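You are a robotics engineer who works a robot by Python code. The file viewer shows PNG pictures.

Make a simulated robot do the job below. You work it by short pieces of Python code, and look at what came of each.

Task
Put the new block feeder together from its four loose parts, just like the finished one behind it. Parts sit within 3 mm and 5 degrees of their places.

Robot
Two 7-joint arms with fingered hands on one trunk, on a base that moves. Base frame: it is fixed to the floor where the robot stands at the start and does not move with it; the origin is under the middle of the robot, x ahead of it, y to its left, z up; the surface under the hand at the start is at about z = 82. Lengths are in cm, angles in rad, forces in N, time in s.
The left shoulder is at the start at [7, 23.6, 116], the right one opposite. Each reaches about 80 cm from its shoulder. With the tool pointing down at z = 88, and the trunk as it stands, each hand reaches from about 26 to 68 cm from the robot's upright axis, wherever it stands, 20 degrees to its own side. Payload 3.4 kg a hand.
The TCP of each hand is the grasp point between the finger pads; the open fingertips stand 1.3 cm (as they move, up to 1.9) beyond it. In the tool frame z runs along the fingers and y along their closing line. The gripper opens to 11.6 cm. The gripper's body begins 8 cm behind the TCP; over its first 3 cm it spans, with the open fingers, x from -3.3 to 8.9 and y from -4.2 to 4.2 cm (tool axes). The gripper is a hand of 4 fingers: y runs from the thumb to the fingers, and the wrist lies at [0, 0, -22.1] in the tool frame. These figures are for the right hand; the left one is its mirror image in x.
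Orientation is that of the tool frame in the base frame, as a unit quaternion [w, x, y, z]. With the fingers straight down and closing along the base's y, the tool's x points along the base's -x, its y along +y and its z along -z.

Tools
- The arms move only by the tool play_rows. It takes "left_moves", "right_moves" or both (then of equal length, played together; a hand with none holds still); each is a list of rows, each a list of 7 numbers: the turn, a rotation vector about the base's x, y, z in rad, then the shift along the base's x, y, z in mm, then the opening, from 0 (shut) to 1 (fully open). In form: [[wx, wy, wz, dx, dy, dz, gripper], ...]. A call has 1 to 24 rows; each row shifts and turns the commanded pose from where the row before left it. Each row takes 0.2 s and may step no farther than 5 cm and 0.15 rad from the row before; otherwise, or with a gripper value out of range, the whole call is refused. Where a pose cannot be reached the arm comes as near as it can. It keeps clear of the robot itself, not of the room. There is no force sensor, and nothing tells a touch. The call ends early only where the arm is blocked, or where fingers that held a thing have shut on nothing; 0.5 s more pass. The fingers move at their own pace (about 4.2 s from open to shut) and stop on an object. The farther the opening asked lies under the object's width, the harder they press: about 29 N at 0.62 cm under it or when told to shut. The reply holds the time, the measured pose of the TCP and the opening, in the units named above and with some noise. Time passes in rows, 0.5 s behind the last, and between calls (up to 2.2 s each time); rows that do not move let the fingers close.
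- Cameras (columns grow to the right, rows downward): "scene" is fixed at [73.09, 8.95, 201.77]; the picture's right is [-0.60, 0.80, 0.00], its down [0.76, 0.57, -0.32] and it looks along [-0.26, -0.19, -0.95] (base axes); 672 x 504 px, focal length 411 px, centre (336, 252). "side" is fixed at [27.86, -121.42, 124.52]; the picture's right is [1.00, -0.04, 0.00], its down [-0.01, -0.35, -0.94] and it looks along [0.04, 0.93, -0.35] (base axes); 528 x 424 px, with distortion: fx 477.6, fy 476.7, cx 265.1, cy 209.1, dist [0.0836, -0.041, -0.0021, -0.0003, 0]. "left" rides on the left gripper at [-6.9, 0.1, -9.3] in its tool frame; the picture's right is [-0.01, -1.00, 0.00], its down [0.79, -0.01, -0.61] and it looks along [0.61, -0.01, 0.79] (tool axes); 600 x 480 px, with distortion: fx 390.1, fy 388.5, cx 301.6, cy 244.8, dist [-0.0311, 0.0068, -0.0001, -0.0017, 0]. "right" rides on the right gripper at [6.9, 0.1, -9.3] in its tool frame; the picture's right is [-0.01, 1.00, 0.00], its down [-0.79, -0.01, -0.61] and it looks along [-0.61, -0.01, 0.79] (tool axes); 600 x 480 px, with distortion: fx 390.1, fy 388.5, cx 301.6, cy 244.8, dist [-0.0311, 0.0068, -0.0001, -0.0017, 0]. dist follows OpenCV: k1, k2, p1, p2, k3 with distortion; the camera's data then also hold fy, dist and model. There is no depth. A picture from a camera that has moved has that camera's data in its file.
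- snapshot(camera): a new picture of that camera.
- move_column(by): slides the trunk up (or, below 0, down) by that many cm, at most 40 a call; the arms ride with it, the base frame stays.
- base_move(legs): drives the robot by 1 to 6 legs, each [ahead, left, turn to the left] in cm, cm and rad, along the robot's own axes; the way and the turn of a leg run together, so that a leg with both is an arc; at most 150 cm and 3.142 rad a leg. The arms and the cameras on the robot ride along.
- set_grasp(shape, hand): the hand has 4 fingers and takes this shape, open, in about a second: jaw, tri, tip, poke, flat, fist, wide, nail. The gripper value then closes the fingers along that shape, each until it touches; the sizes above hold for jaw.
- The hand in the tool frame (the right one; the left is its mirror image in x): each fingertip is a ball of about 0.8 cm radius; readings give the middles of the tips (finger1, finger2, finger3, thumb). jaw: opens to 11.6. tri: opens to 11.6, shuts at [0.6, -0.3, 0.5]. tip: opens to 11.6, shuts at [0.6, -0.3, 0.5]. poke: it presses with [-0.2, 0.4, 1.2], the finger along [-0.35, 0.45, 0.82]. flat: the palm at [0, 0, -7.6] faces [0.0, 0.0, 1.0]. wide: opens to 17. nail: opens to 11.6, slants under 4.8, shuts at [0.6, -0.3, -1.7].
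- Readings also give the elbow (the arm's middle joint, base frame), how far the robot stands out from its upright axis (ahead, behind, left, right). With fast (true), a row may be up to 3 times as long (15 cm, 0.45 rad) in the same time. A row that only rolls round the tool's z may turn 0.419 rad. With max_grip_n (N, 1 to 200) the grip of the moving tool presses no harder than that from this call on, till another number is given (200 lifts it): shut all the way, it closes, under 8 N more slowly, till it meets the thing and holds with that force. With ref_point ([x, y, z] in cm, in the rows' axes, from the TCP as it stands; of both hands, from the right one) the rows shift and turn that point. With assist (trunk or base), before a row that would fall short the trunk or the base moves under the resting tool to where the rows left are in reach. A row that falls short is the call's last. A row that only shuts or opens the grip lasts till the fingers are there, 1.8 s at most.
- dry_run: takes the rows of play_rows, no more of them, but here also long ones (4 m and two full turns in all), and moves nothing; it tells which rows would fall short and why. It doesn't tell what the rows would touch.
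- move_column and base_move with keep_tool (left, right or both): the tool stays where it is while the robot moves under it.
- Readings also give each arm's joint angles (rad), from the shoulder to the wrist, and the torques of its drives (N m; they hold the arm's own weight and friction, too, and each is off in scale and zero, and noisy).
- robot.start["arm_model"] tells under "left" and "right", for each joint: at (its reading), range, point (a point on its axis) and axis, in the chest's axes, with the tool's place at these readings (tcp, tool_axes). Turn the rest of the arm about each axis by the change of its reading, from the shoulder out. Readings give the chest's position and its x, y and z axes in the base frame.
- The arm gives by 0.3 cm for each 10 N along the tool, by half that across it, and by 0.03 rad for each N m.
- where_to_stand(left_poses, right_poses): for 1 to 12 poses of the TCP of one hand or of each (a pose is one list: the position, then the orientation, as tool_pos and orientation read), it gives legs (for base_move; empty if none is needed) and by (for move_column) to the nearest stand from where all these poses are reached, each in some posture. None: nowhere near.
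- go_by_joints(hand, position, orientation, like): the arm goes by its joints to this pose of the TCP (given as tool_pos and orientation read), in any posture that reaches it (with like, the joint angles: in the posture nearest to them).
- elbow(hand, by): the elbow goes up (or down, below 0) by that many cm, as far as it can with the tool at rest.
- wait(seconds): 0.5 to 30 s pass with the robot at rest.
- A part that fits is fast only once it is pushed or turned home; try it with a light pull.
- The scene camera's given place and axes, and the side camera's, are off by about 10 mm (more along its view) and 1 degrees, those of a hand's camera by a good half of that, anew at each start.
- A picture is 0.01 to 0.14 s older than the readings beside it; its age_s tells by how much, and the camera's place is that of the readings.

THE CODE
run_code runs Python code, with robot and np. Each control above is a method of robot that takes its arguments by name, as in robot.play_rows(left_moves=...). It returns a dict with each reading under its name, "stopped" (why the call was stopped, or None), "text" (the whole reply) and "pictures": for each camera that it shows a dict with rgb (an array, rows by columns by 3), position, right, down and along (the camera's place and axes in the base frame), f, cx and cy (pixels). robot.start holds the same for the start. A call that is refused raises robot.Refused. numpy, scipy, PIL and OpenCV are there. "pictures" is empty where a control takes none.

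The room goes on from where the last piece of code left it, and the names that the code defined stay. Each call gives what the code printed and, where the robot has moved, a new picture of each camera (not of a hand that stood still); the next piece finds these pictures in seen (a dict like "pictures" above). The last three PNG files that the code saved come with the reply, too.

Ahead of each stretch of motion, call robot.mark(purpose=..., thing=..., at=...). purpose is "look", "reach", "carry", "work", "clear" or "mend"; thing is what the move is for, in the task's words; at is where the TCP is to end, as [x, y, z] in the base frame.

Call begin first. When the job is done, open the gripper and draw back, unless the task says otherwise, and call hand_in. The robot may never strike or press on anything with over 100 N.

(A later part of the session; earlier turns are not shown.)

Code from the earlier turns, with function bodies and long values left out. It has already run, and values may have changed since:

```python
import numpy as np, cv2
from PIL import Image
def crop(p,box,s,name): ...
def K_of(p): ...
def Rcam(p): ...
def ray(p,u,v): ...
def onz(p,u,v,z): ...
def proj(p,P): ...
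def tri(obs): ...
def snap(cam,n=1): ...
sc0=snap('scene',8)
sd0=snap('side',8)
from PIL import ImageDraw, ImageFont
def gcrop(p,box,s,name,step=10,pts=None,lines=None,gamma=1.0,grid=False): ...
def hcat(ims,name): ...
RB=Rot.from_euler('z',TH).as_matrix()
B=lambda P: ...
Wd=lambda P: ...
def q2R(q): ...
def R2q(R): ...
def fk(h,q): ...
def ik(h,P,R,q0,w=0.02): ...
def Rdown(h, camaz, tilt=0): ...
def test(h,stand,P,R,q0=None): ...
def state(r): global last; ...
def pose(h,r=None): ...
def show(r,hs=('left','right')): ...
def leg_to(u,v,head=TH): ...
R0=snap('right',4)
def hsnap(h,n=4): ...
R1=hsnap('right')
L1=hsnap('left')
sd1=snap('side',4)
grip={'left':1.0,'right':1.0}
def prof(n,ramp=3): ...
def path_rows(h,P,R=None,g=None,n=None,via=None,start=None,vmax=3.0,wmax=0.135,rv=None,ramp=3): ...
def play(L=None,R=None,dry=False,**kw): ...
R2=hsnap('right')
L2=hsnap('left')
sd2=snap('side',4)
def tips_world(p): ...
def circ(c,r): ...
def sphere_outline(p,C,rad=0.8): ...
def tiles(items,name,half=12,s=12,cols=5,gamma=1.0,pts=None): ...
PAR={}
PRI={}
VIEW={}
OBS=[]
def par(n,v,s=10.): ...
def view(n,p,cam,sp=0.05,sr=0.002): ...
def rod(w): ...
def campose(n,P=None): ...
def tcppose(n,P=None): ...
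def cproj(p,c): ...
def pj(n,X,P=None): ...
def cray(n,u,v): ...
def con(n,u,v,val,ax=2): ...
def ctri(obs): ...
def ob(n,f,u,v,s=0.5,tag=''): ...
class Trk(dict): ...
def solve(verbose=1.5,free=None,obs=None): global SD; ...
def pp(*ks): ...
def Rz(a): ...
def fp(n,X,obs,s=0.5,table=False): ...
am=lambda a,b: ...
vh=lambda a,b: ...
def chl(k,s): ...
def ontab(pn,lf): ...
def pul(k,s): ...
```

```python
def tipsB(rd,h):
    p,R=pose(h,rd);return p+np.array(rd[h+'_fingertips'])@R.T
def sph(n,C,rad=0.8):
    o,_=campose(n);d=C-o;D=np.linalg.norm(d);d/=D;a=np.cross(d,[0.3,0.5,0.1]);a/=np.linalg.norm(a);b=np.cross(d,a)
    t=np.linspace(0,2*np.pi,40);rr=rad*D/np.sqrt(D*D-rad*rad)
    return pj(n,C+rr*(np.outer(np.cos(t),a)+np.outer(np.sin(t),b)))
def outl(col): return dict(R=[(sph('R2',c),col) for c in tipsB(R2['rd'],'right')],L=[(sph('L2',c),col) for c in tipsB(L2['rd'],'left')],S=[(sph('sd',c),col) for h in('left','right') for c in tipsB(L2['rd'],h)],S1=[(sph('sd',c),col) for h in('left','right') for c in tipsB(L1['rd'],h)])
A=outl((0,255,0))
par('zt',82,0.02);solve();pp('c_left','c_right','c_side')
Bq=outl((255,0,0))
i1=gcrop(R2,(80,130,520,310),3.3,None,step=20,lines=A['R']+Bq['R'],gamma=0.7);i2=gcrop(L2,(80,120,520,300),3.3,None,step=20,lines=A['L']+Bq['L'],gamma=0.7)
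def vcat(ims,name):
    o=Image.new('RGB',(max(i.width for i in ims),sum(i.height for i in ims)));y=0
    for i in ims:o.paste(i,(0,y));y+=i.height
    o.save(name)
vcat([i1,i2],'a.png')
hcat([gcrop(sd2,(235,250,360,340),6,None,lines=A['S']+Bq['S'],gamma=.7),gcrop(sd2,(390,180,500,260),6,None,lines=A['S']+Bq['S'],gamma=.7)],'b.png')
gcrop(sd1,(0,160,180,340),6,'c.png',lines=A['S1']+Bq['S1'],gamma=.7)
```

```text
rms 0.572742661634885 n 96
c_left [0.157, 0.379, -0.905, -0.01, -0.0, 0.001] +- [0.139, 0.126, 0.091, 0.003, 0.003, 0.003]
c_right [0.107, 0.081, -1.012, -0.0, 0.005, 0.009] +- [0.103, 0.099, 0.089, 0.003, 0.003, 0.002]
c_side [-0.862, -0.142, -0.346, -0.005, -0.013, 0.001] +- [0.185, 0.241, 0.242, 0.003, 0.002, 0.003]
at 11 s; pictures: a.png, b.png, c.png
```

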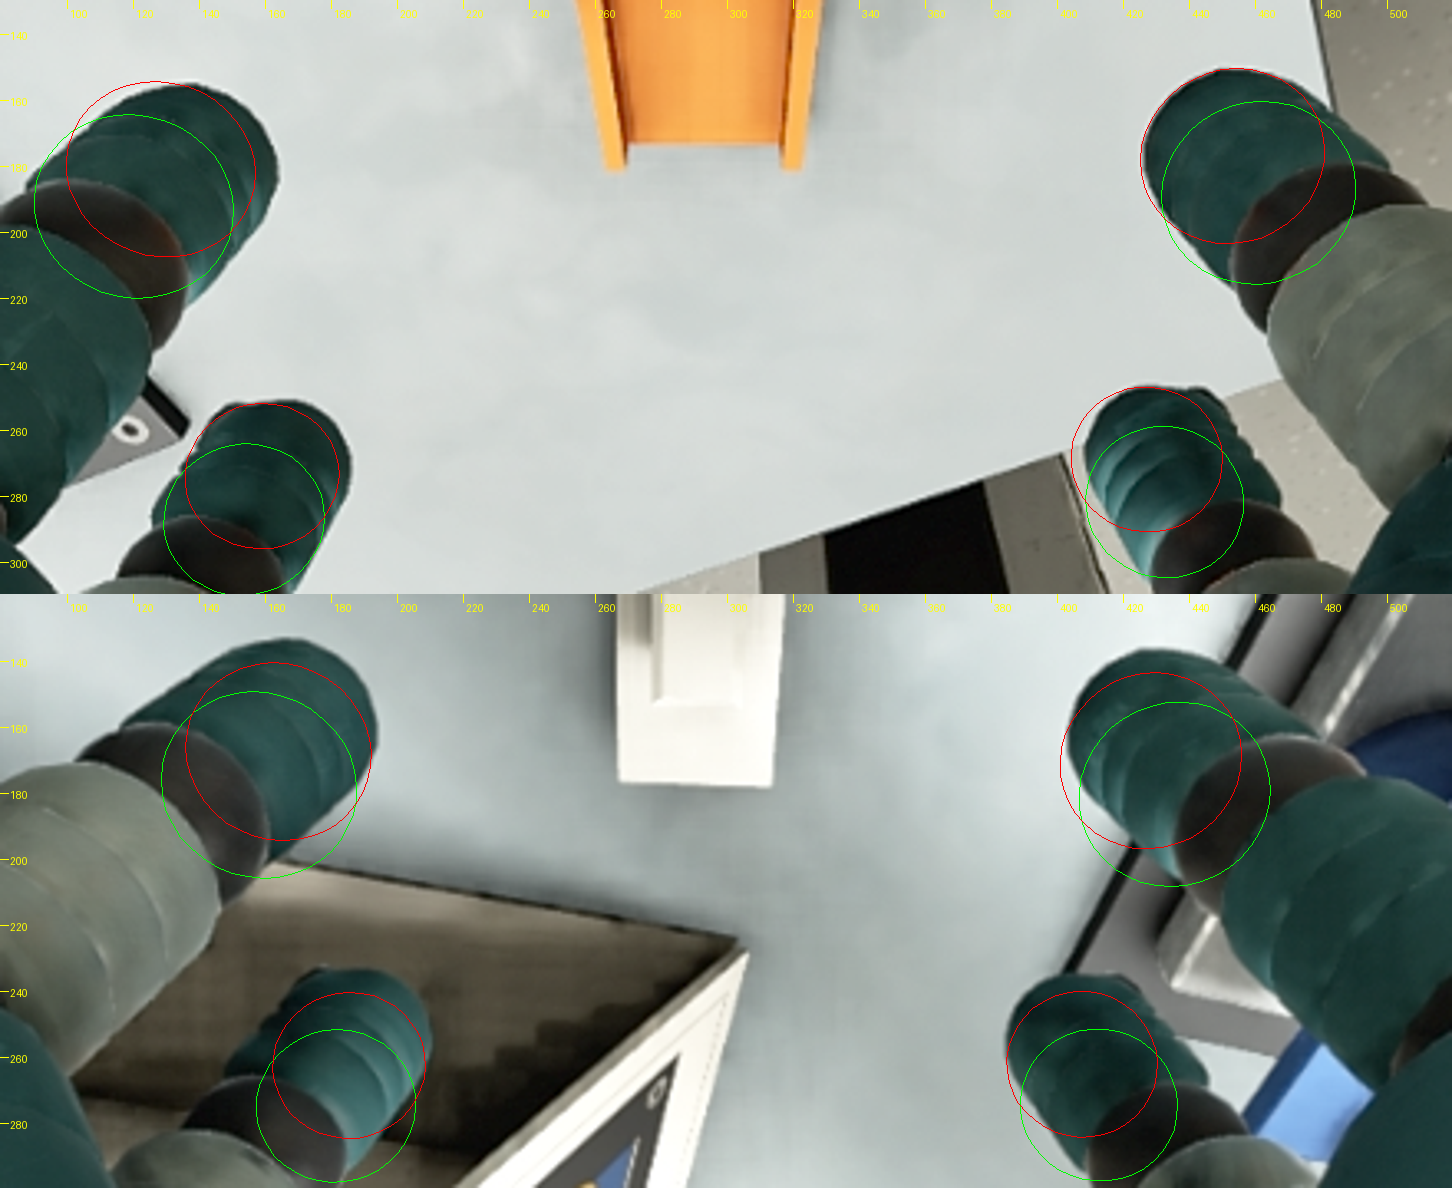

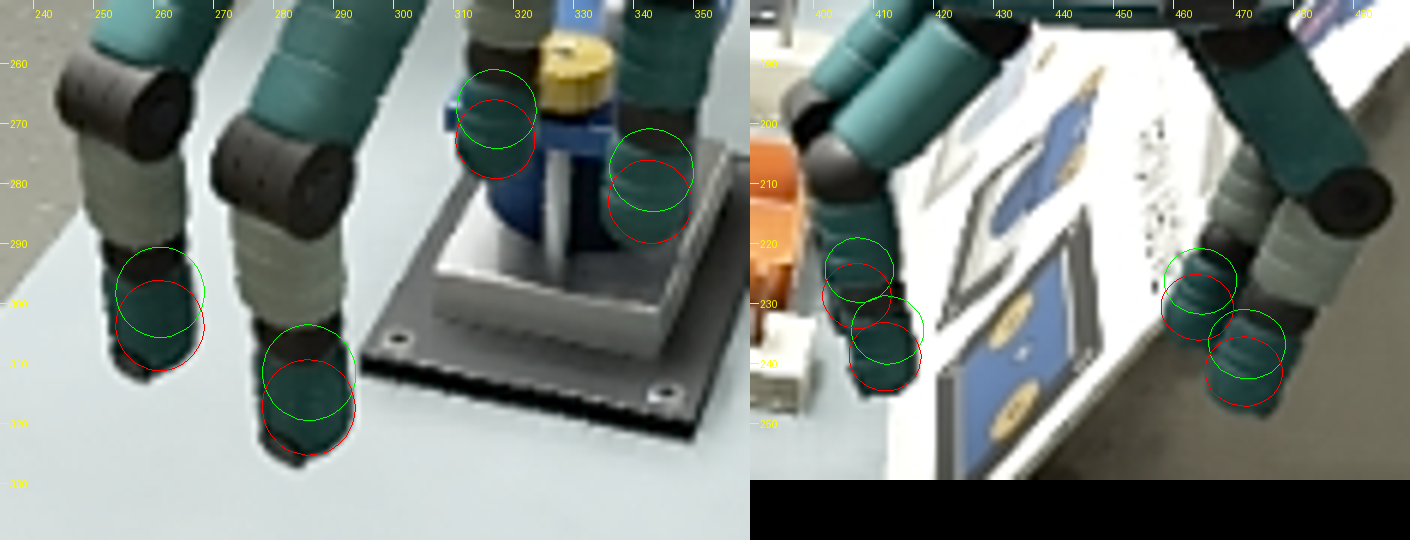

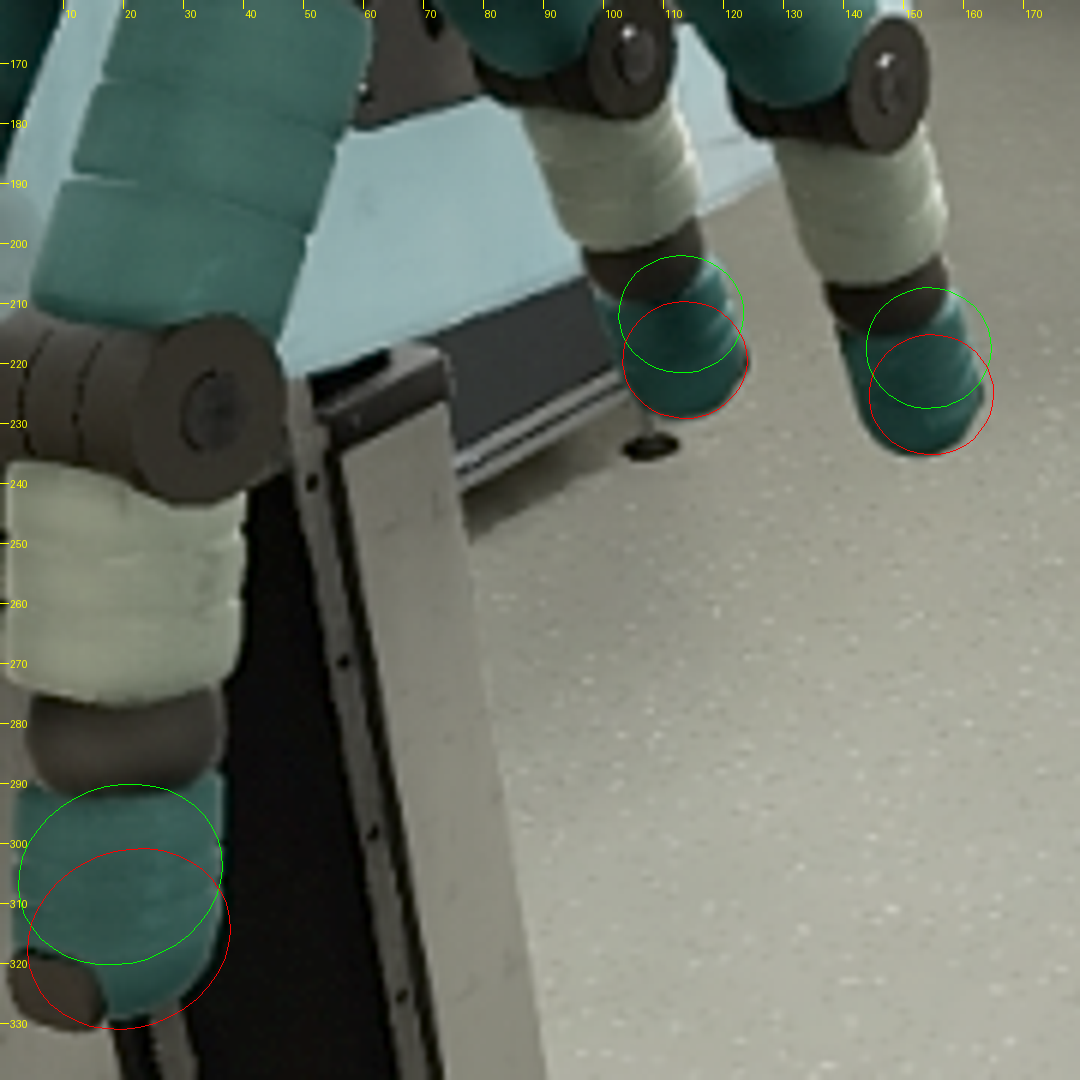

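```python
def tipob(n,k,u,v,s=0.06):
    p=VIEW[n];K,d=K_of(p);q=np.r_[cv2.undistortPoints(np.array([[[u,v]]],float),K,d)[0,0],1];q/=np.linalg.norm(q)
    T=np.array(p['rd'][p['hand']+'_fingertips']);t=np.array([1.88*np.sign(T[k,0]),np.abs(T[:,1]).mean()*np.sign(T[k,1]),0.5])
    def f(P):
        o,R=campose(n,P);tp,tR=tcppose(n,P);return np.linalg.norm(np.cross(tp+tR@t-o,R@q))-0.8
    OBS.append(('',f,np.array([u,v]),s,'tip'+n))
for k,a,b in[(3,(163.8,182),(136,155)),(0,(426.3,177),(453,150.3)),(2,(185.8,271),(167,251)),(1,(408.5,266),(428,246.5))]:tipob('R2',k,*a);tipob('R2',k,*b)
for k,a,b in[(0,(193.7,161),(167,133)),(3,(403,163),(430,136.3)),(1,(210,254),(188,233)),(2,(384.5,255),(405,234.7))]:tipob('L2',k,*a);tipob('L2',k,*b)
par('zt',82,0.2);solve();pp('c_left','c_right','zt','ch','ch0','pu','pu0')
print([round(float(o[1](PAR)),2) for o in OBS if not o[0]])
print('board corner',con('L2',303,224,82),con('L2',170,203,82))
zt=float(PAR['zt'])
PL=ontab('pu0',lambda P:np.array([-3.5,0,3.5]))(PAR);RL=Rdown('left',np.degrees(PAR['pu0'][2]))
PR=ontab('ch0',lambda P:np.array([-3.2,0,2.7]))(PAR);RR=Rdown('right',np.degrees(PAR['ch0'][2]))
print(PL,PR)
robot.mark(purpose='reach',thing='pusher (left hand) and chute (right hand)',at=Wd(PL).tolist())
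r=play(path_rows('left',PL,RL,0.30,n=10,via=[PL+[0,0,8],PL+[0,0,5]]),path_rows('right',PR,RR,0.50,n=10,via=[PR+[0,0,8]]))
R3=hsnap('right');L3=hsnap('left');sd3=snap('side',4)
```

```text
rms 0.5661736575894555 n 112
c_left [0.156, 0.604, -0.948, -0.007, -0.0, -0.002] +- [0.052, 0.046, 0.073, 0.002, 0.003, 0.002]
c_right [-0.046, 0.103, -1.11, -0.001, 0.009, 0.009] +- [0.046, 0.044, 0.064, 0.002, 0.002, 0.002]
zt 82.031 +- [0.087]
ch [7.474, 2.009, 6.561, 1.691, 5.331, 2.229, 0.511, 0.612, 1.01, 1.236] +- [0.034, 0.011, 0.065, 0.054, 0.065, 0.069, 0.012, 0.017, 0.01, 0.016]
ch0 [60.364, -58.016, -0.44] +- [0.043, 0.046, 0.003]
pu [5.344, 1.552, 1.694, 2.619, 0.801, 3.956, 0.348, 1.721] +- [0.031, 0.013, 0.056, 0.032, 0.013, 0.065, 0.021, 0.087]
pu0 [72.176, -34.82, -1.351] +- [0.05, 0.054, 0.004]
[0.04, -0.01, -0.01, -0.02, 0.01, 0.01, -0.02, 0.0, 0.0, 0.01, -0.02, -0.02, 0.0, 0.03, 0.03, 0.04]
board corner [ 68.89 -24.96  82.  ] [ 79.1  -24.28  82.  ]
[ 71.41 -31.4   85.53] [ 57.47 -56.65  84.73]
t 13.1 stopped None base [ 12.76 -46.2 ] -0.378 chest z 116.0
left [ 71.34 -31.58  85.6 ] x [-0.214, 0.977, 0.0] z [0.0, 0.0, -1.0] w 3.37 q [1.485, 0.396, -1.703, 1.08, -1.566, 1.381, -2.239] 
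   tips [[-1.9, 2.51, 0.59], [1.89, 2.46, 0.41], [1.86, -2.53, 0.43], [-1.89, -2.65, 0.49]] tq [14.63, 0.53, 4.66, 0.43, 0.15, -0.13, 0.09]
right [ 57.38 -56.72  84.69] x [0.904, -0.427, -0.003] z [-0.002, 0.002, -1.0] w 5.69 q [1.368, 0.627, -1.613, 1.799, -1.766, 1.45, 0.061] 
   tips [[1.87, 3.69, 0.47], [-1.86, 3.64, 0.44], [-1.88, -3.61, 0.43], [1.9, -3.72, 0.37]] tq [11.04, 0.56, 6.09, 0.86, -0.04, -0.03, 0.11]
at 13 s; pictures: scene, right, left, side
```

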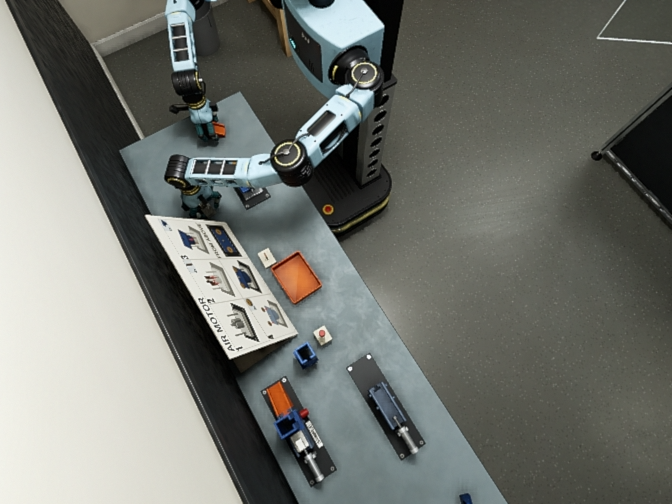

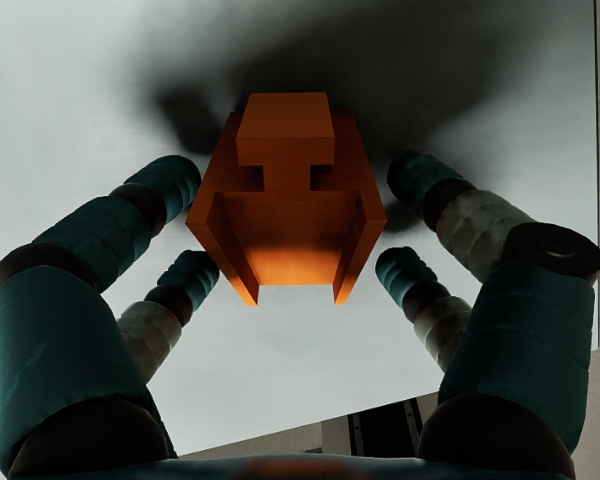

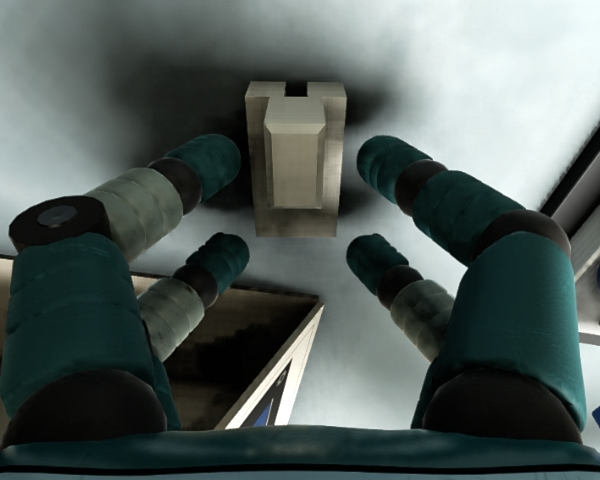

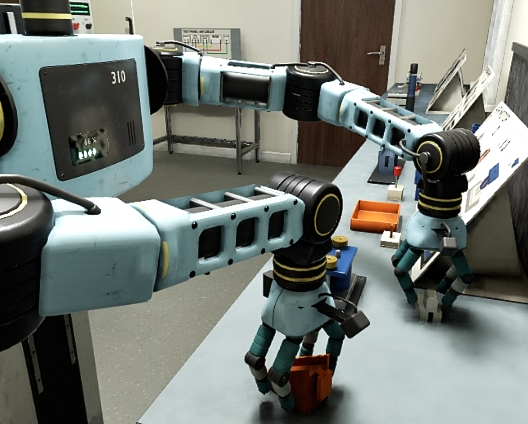

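```python
view('R3',R3,'right');view('L3',L3,'left')
CHK=['hb','ht','lt','kt','kb','ki','kn','k0'];PUK=['rb','rt','ft','tr','tf','t0','st','sb']
def mp(n,mk,lf,keys): return [pj(n,mk(lf(k,s))(PAR))[0] for k in keys for s in(1,-1)]
gcrop(R3,(175,80,400,315),5,'a.png',grid=True,gamma=.6,pts=mp('R3',lambda f:ontab('ch0',f),chl,CHK))
gcrop(L3,(230,70,365,250),7,'b.png',grid=True,gamma=.8,pts=mp('L3',lambda f:ontab('pu0',f),pul,PUK))
```

```text
at 13 s; pictures: a.png, b.png
```

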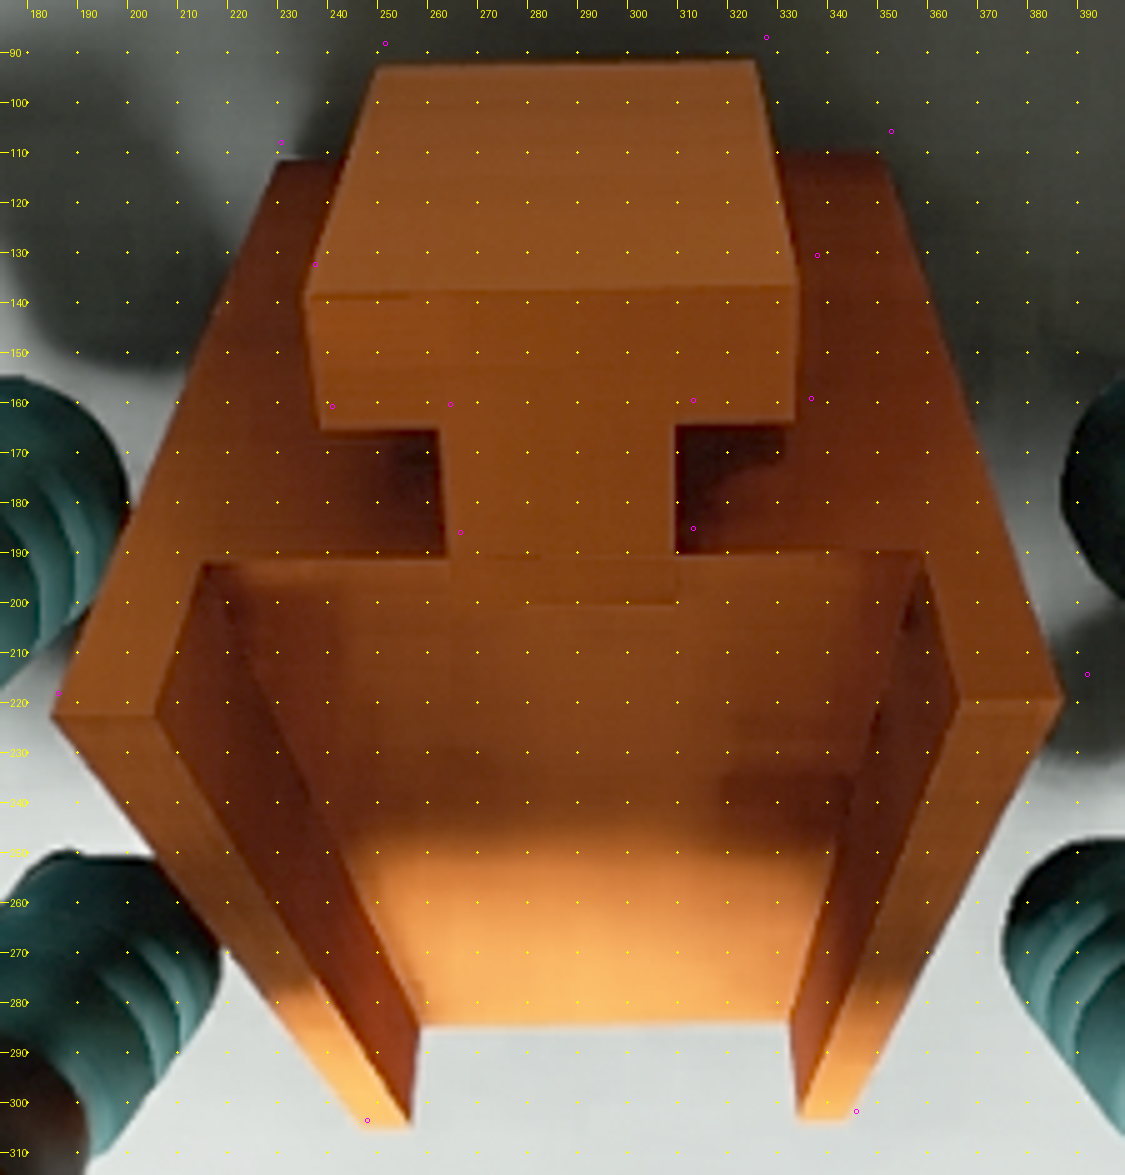

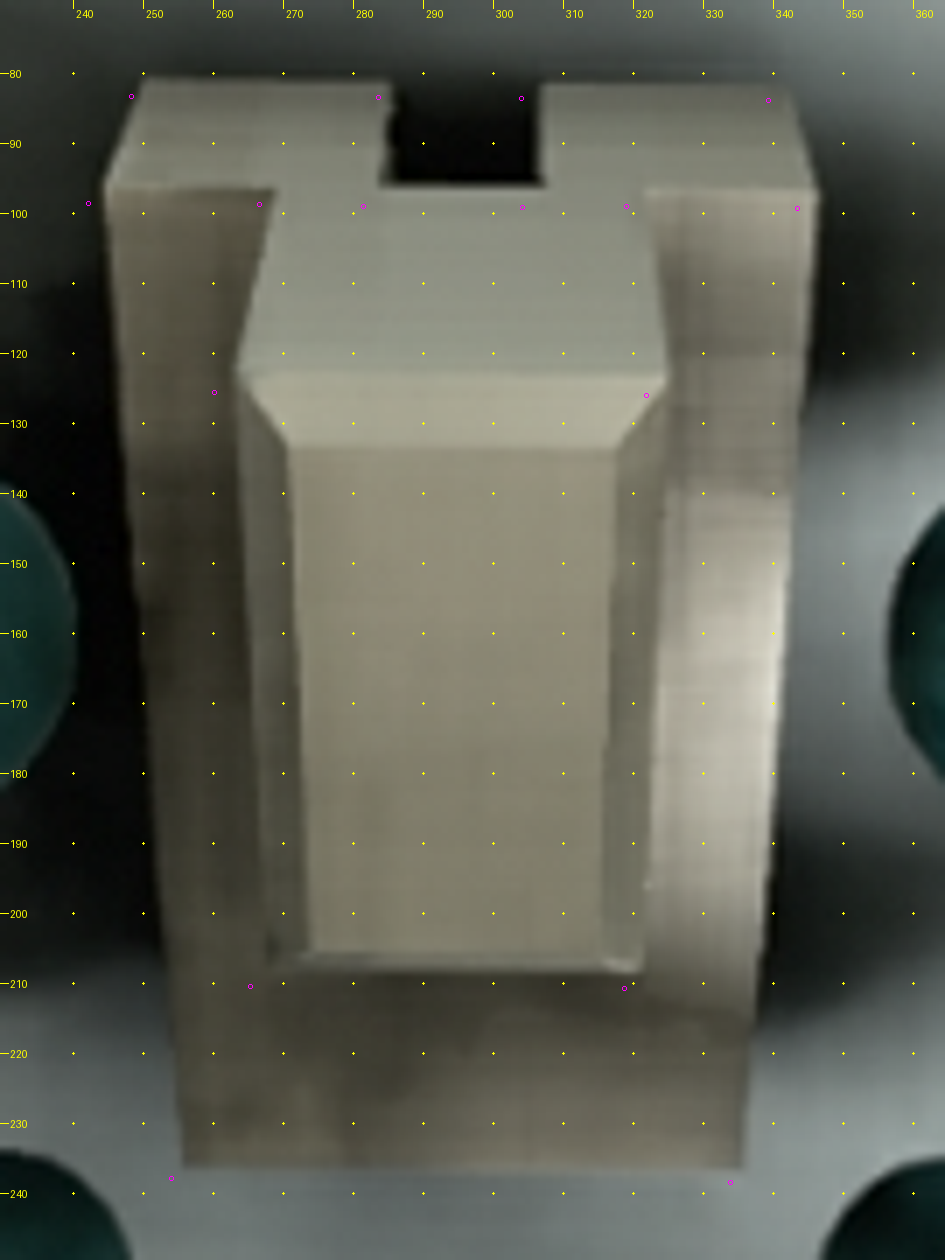

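```python
for k,s,x,y in[('kb',1,250,92.6),('kb',-1,325.4,91.3),('kt',1,235.3,138.4),('kt',-1,334.4,136.4),('ki',1,238.5,165.5),('ki',-1,333.3,164),('kn',1,262.1,165.3),('kn',-1,309.5,164.4),('k0',1,263.9,191.2),('k0',-1,309.6,190.3),('hb',1,229.8,111.7),('hb',-1,350.8,109.6),('ht',1,184.5,223),('ht',-1,387.4,219),('lt',1,246.7,305.6),('lt',-1,344,303.8)]:ob('R3',ontab('ch0',chl(k,s)),x,y,.4,'ch'+k)
for k,s,x,y in[('rb',1,250.2,80.7),('rb',-1,342,81.7),('rt',1,244.2,96.2),('rt',-1,346.6,96.7),('t0',1,268.8,96.4),('t0',-1,321.7,96.6),('st',1,283.6,96.1),('st',-1,307.4,96.1),('tr',1,263,122.6),('tr',-1,325,123),('tf',1,267.3,208),('tf',-1,321.3,208.4),('ft',1,255.8,236.4),('ft',-1,335.7,236.8)]:ob('L3',ontab('pu0',pul(k,s)),x,y,.4,'pu'+k)
solve(1.0);pp('c_left','c_right','zt','ch','ch0','pu','pu0','v_R2','v_R3','v_L2','v_L3')
robot.mark(purpose='reach',thing='pusher (left hand) and chute (right hand)',at=Wd(PL).tolist())
r=play([[0,0,0,0,0,0,0.07]],[[0,0,0,0,0,0,0.27]])
R4=hsnap('right');L4=hsnap('left');sd4=snap('side',4)
gcrop(sd4,(230,220,480,424),5,'a.png',gamma=.7)
```

```text
rms 0.5726705523041715 n 142
c_left [0.151, 0.607, -0.929, -0.008, -0.0, -0.001] +- [0.043, 0.042, 0.067, 0.002, 0.002, 0.002]
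c_right [-0.022, 0.089, -1.122, -0.001, 0.008, 0.009] +- [0.041, 0.04, 0.058, 0.002, 0.002, 0.002]
zt 82.049 +- [0.07]
ch [7.459, 2.004, 6.531, 1.695, 5.332, 2.209, 0.505, 0.628, 1.005, 1.239] +- [0.031, 0.008, 0.038, 0.037, 0.036, 0.037, 0.005, 0.007, 0.005, 0.008]
ch0 [60.327, -57.997, -0.44] +- [0.037, 0.038, 0.002]
pu [5.335, 1.555, 1.698, 2.616, 0.804, 3.938, 0.361, 1.675] +- [0.024, 0.008, 0.032, 0.018, 0.005, 0.041, 0.008, 0.039]
pu0 [72.14, -34.839, -1.352] +- [0.039, 0.044, 0.003]
v_R2 [-0.038, 0.02, -0.016, -0.0, 0.0, 0.0] +- [0.035, 0.035, 0.04, 0.002, 0.002, 0.001]
v_R3 [0.038, -0.068, 0.006, 0.001, -0.0, -0.0] +- [0.034, 0.032, 0.038, 0.002, 0.002, 0.002]
v_L2 [-0.024, -0.061, -0.007, -0.0, 0.001, -0.001] +- [0.036, 0.035, 0.042, 0.002, 0.002, 0.002]
v_L3 [0.023, 0.059, 0.012, 0.0, -0.0, 0.0] +- [0.035, 0.035, 0.04, 0.002, 0.002, 0.002]
t 14.4 stopped None base [ 12.76 -46.2 ] -0.378 chest z 116.0
left [ 71.34 -31.58  85.58] x [-0.214, 0.977, 0.0] z [0.0, 0.0, -1.0] w 1.11 q [1.485, 0.396, -1.703, 1.082, -1.566, 1.381, -2.239] 
   tips [[-1.92, 1.44, 0.38], [1.93, 0.5, 0.14], [1.91, -0.49, 0.09], [-1.87, -1.16, 0.35]] tq [14.66, 0.27, 4.89, 0.6, 0.08, -0.12, 0.03]
right [ 57.4  -56.71  84.69] x [0.904, -0.427, -0.003] z [-0.002, 0.002, -1.0] w 3.68 q [1.368, 0.627, -1.613, 1.799, -1.766, 1.45, 0.061] 
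   tips [[1.89, 2.55, 0.37], [-1.98, 2.57, 0.36], [-1.92, -2.45, 0.36], [1.94, -2.36, 0.38]] tq [11.27, 0.23, 6.38, 0.76, -0.04, -0.02, 0.11]
at 14 s; pictures: scene, right, left, side, a.png
```

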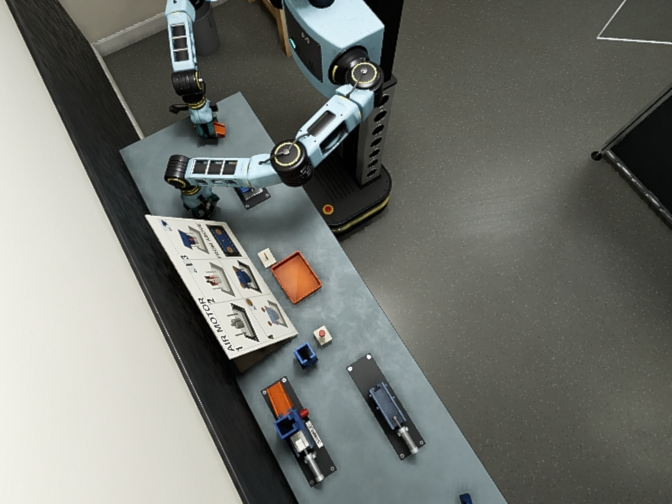

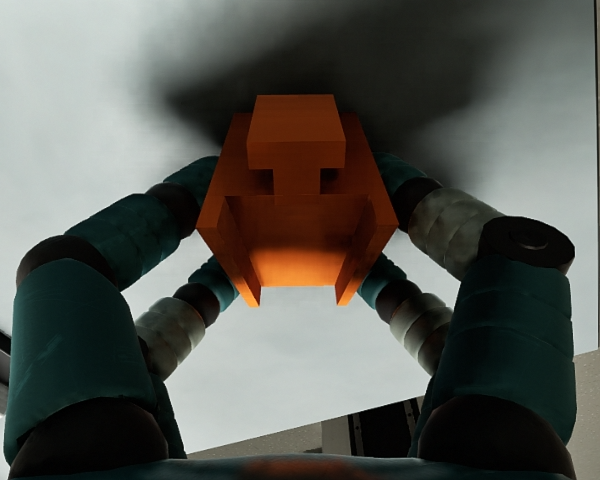

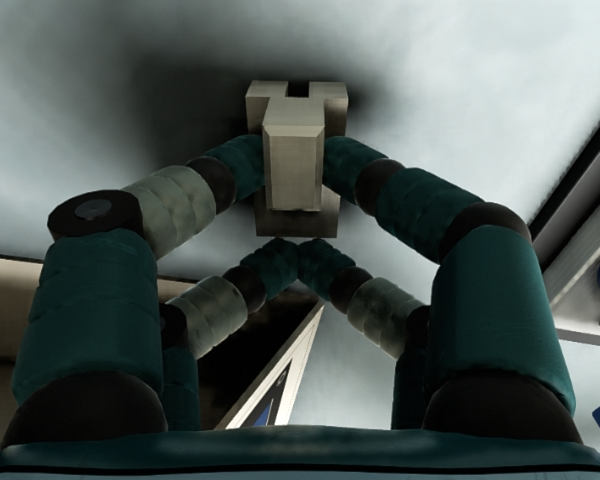

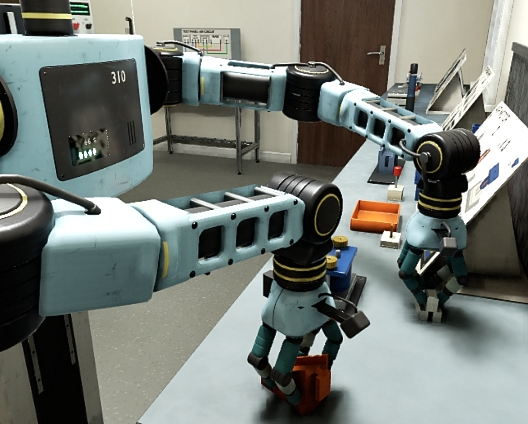

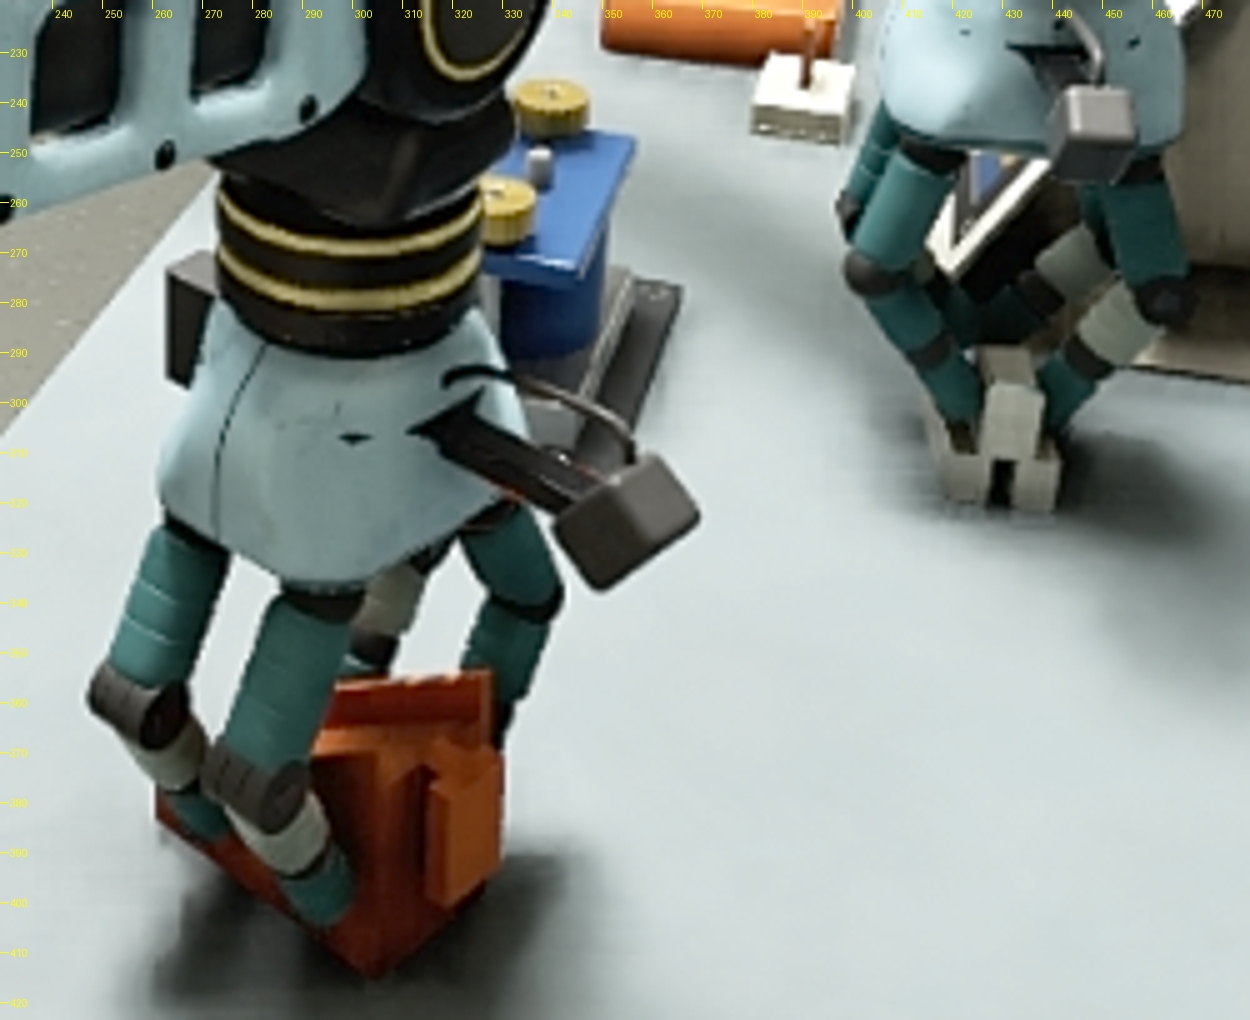

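```python
for n,a,b in[('screwB',(370.1,179.9),(368.3,356.3)),('screwA',(392.3,181.9),(349.6,368.3)),('pin',(397.3,167.3),(321.5,332.5)),('mag a',(418.3,147.8),(306.5,341.3)),('mag b',(434.3,148),(294,350))]:print(n,ctri([('sd',*a),('sc',*b)]))
for n,a,z in[('screwC',(420.8,441.9),82.8),('screwD',(401.5,455.3),82.8),('slot',(377,389),88),('rodhead',(394.3,417),88.8),('wallN',(381.5,382),89.3),('wallF',(369,390),89.3)]:print(n,con('sc',*a,z))
def lift(h,dzs): return [[0,0,0,0,0,d*10,grip[h]] for d in dzs]
def after(h,rows,start=None):
    p,R=start or pose(h);p=p.copy()
    for w in rows: p=p+B(w[3:6])/10;R=rod(B(w[:3]))@R
    return p,R
l0=lift('left',[.4,1,1.4]);r0=lift('right',[.4,1,1.4]);sl=after('left',l0);sr=after('right',r0)
Lr=l0+path_rows('left',[51,-27,101],Rdown('left',90),n=21,start=sl,via=[sl[0]+[0,0,13]],ramp=2)
Rr=r0+path_rows('right',[51,-50,101],Rdown('right',90),n=21,start=sr,via=[sr[0]+[0,0,12]],ramp=2)
print(np.sum(Lr,0),np.sum(Rr,0))
play(Lr,Rr,dry=True)
```

```text
screwB (array([52.92, 32.92, 82.71]), [[0.2, 0.0], [0.1, -0.1]])
screwA (array([59.16, 32.89, 82.74]), [[0.1, 0.0], [0.1, -0.1]])
pin (array([60.97, 21.24, 90.39]), [[-0.1, -0.0], [-0.0, 0.0]])
mag a (array([65.51, 21.78, 95.71]), [[0.0, 0.0], [0.0, -0.0]])
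mag b (array([69.26, 21.99, 95.87]), [[0.1, 0.0], [0.1, -0.0]])
screwC [53.26 58.7  82.8 ]
screwD [59.43 58.65 82.8 ]
slot [56.11 41.23 88.  ]
rodhead [56.18 49.19 88.8 ]
wallN [54.25 40.34 89.3 ]
wallF [58.11 40.27 89.3 ]
[   0.      0.      2.93 -171.61  118.36  154.2     1.68] [ -0.    -0.     2.01 -34.3   86.16 163.1    6.48]
every row is in reach
left fingertips at the last pose, as now bent (base frame): [[36.7, -41.7, 100.6], [36.1, -45.6, 100.9], [37.0, -45.9, 100.9], [39.1, -42.7, 100.6]]
right fingertips at the last pose, as now bent (base frame): [[31.7, -64.5, 100.6], [30.3, -68.0, 100.6], [25.7, -66.2, 100.7], [27.2, -62.7, 100.8]]
at 14 s; pictures: scene, side
```

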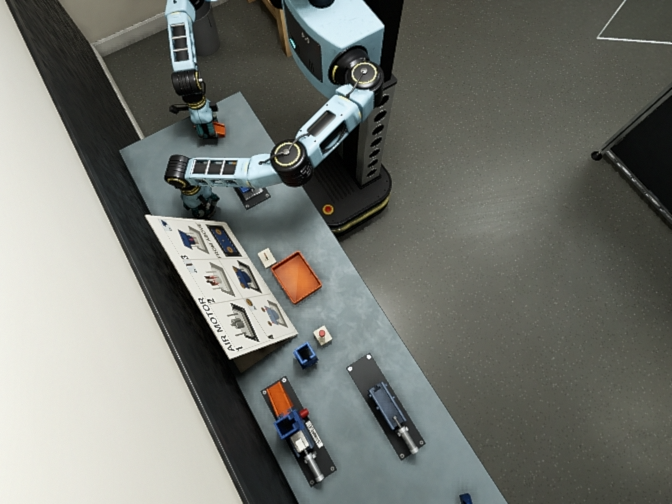

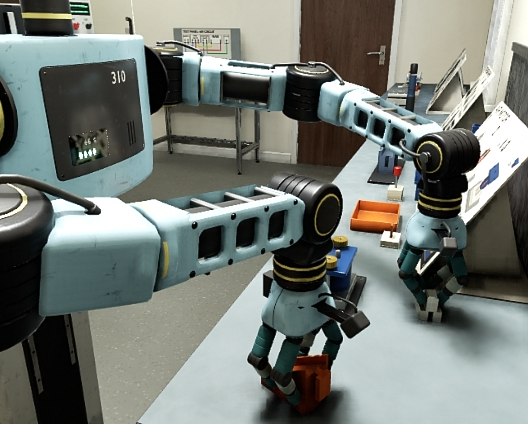

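```python
robot.mark(purpose='carry',thing='pusher and chute',at=Wd([51,-27,101]).tolist())
r=play(Lr,Rr)
R5=hsnap('right');L5=hsnap('left');sd5=snap('side',4);sc5=snap('scene',4)
```

```text
t 20.6 stopped None base [ 12.76 -46.2 ] -0.378 chest z 116.14
left [ 50.96 -26.92 100.87] x [0.001, -1.0, 0.0] z [0.0, 0.0, -1.0] w 1.04 q [1.89, 1.037, -1.67, 2.18, -1.34, 1.621, 1.138] 
   tips [[-1.92, 1.44, 0.38], [1.97, 0.58, 0.23], [1.91, -0.54, 0.24], [-1.89, -1.28, 0.4]] tq [8.95, -0.64, 4.93, -0.48, 0.09, -0.08, 0.07]
right [ 51.03 -50.04 100.9 ] x [0.0, 1.0, -0.003] z [-0.002, -0.003, -1.0] w 3.68 q [1.621, 0.461, -1.398, 1.944, -1.457, 1.738, -1.642] 
   tips [[1.89, 2.55, 0.37], [-1.98, 2.57, 0.36], [-1.92, -2.45, 0.36], [1.94, -2.36, 0.38]] tq [10.45, 0.07, 6.22, -0.67, 0.01, 0.0, 0.08]
at 21 s; pictures: scene, right, left, side
```

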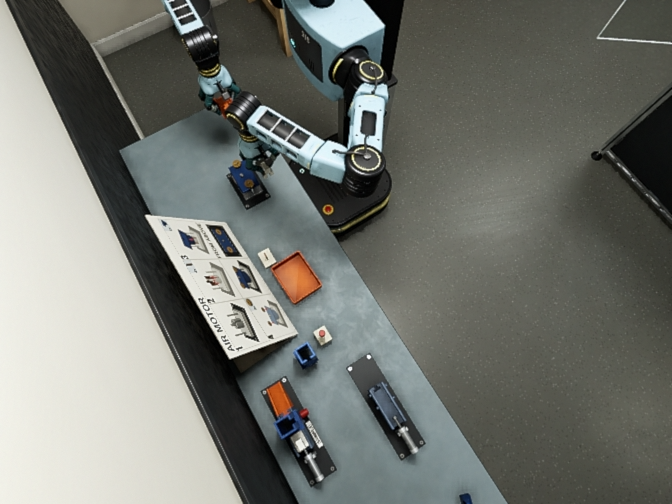

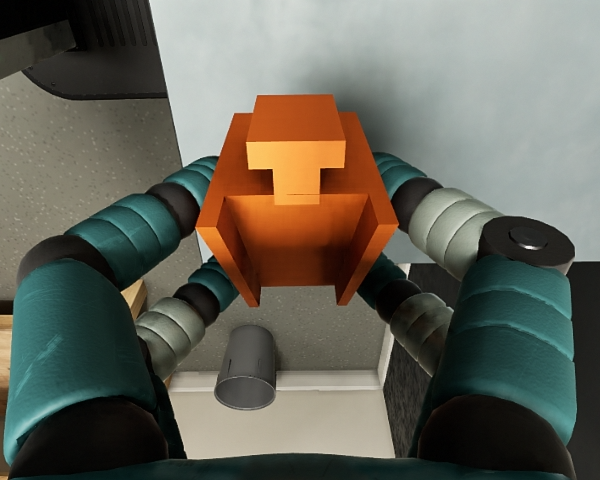

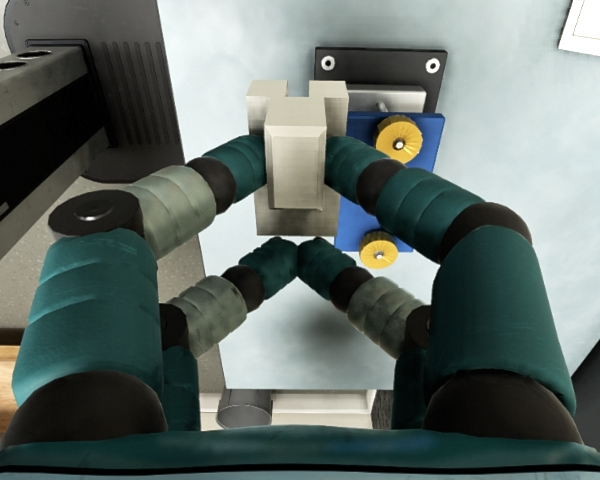

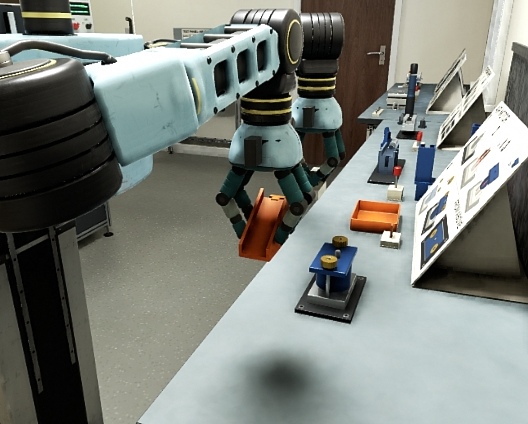

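```python
robot.mark(purpose='carry',thing='pusher and chute',at=Wd([51,38.2,101]).tolist())
r=state(robot.base_move(legs=[leg_to(12.5,42)]));show(r)
R6=hsnap('right');L6=hsnap('left');sd6=snap('side',4);sc6=snap('scene',4)
view('L5',L5,'left');view('R6',R6,'right');view('L6',L6,'left')
```

```text
t 25.3 stopped None base [14.36 40.32] -0.419 chest z 116.21
left [ 53.08  58.95 100.92] x [-0.041, -0.999, 0.003] z [0.0, -0.003, -1.0] w 1.0 q [1.89, 1.033, -1.67, 2.18, -1.34, 1.621, 1.14] 
   tips [[-1.9, 1.28, 0.37], [1.97, 0.58, 0.23], [1.91, -0.54, 0.24], [-1.87, -1.29, 0.52]] tq [9.09, -1.54, 5.03, -0.42, 0.09, -0.05, 0.13]
right [ 52.05  36.11 101.03] x [0.041, 0.999, -0.006] z [-0.002, -0.006, -1.0] w 3.68 q [1.621, 0.461, -1.396, 1.944, -1.456, 1.738, -1.641] 
   tips [[1.89, 2.55, 0.37], [-1.98, 2.57, 0.36], [-1.92, -2.45, 0.36], [1.87, -2.5, 0.28]] tq [10.68, 0.95, 6.09, -0.26, 0.0, -0.02, 0.08]
at 25 s; pictures: scene, right, left, side
```

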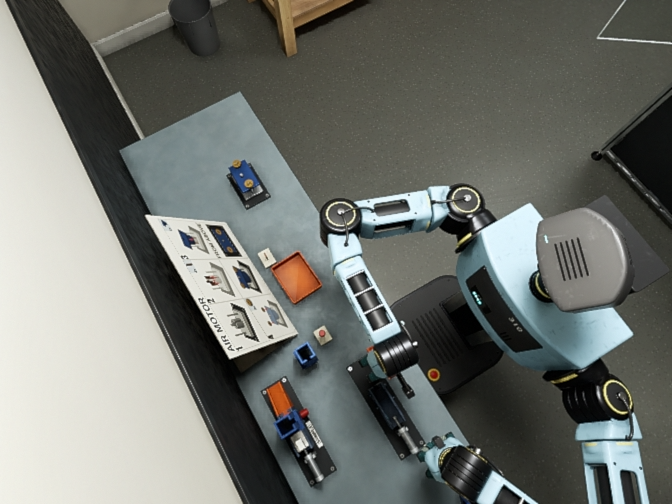

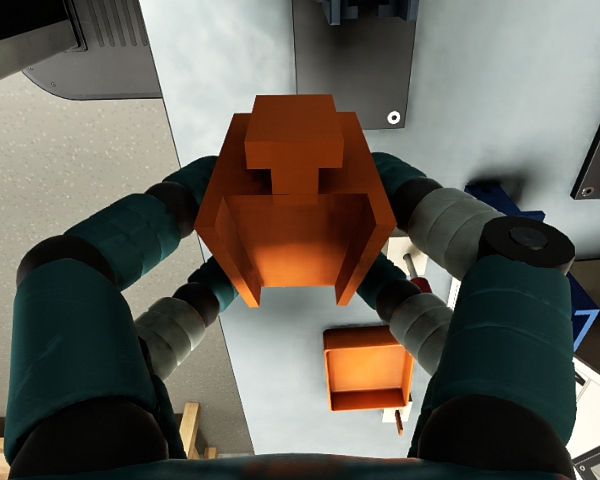

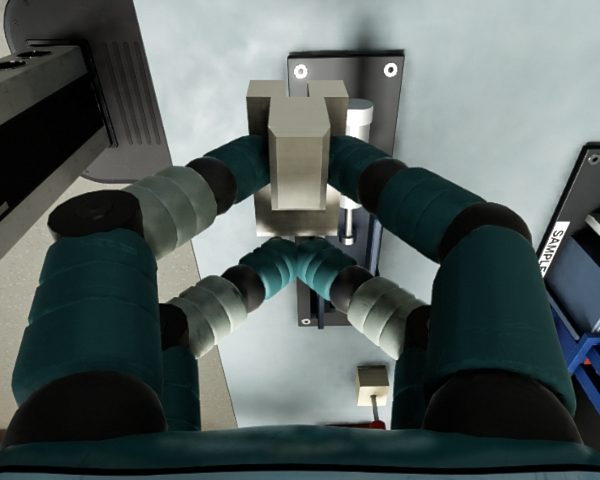

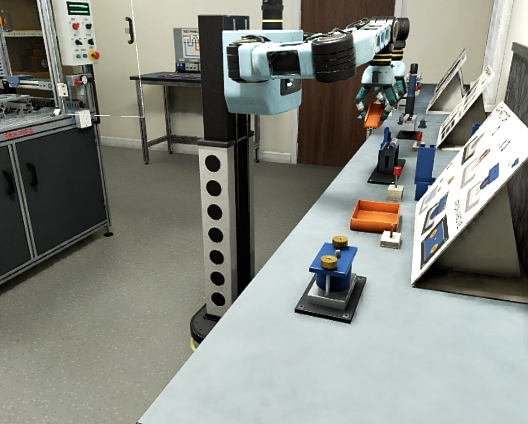

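```python
tiles([(L5,327.5,62.5),(L5,432.3,65.5),(L6,301,71.5),(L6,391,70),(L6,306,321.5),(L6,594.5,159),(R6,394,117.5),(R6,589.5,191),(sc0,368.3,356.3),(sc0,349.6,368.3),(sc0,420.8,441.9),(sc0,401.5,455.3),(sc0,283.5,379.5),(sc0,331.9,468.2),(L5,225.5,389)],'a.png')
vcat([gcrop(R6,(285,0,425,50),10,None,grid=True,gamma=.5),gcrop(R6,(185,85,405,315),4,None,grid=True,gamma=.8)],'b.png')
gcrop(L6,(235,70,395,260),7,'c.png',grid=True,gamma=.8)
```

```text
at 25 s; pictures: a.png, b.png, c.png
```

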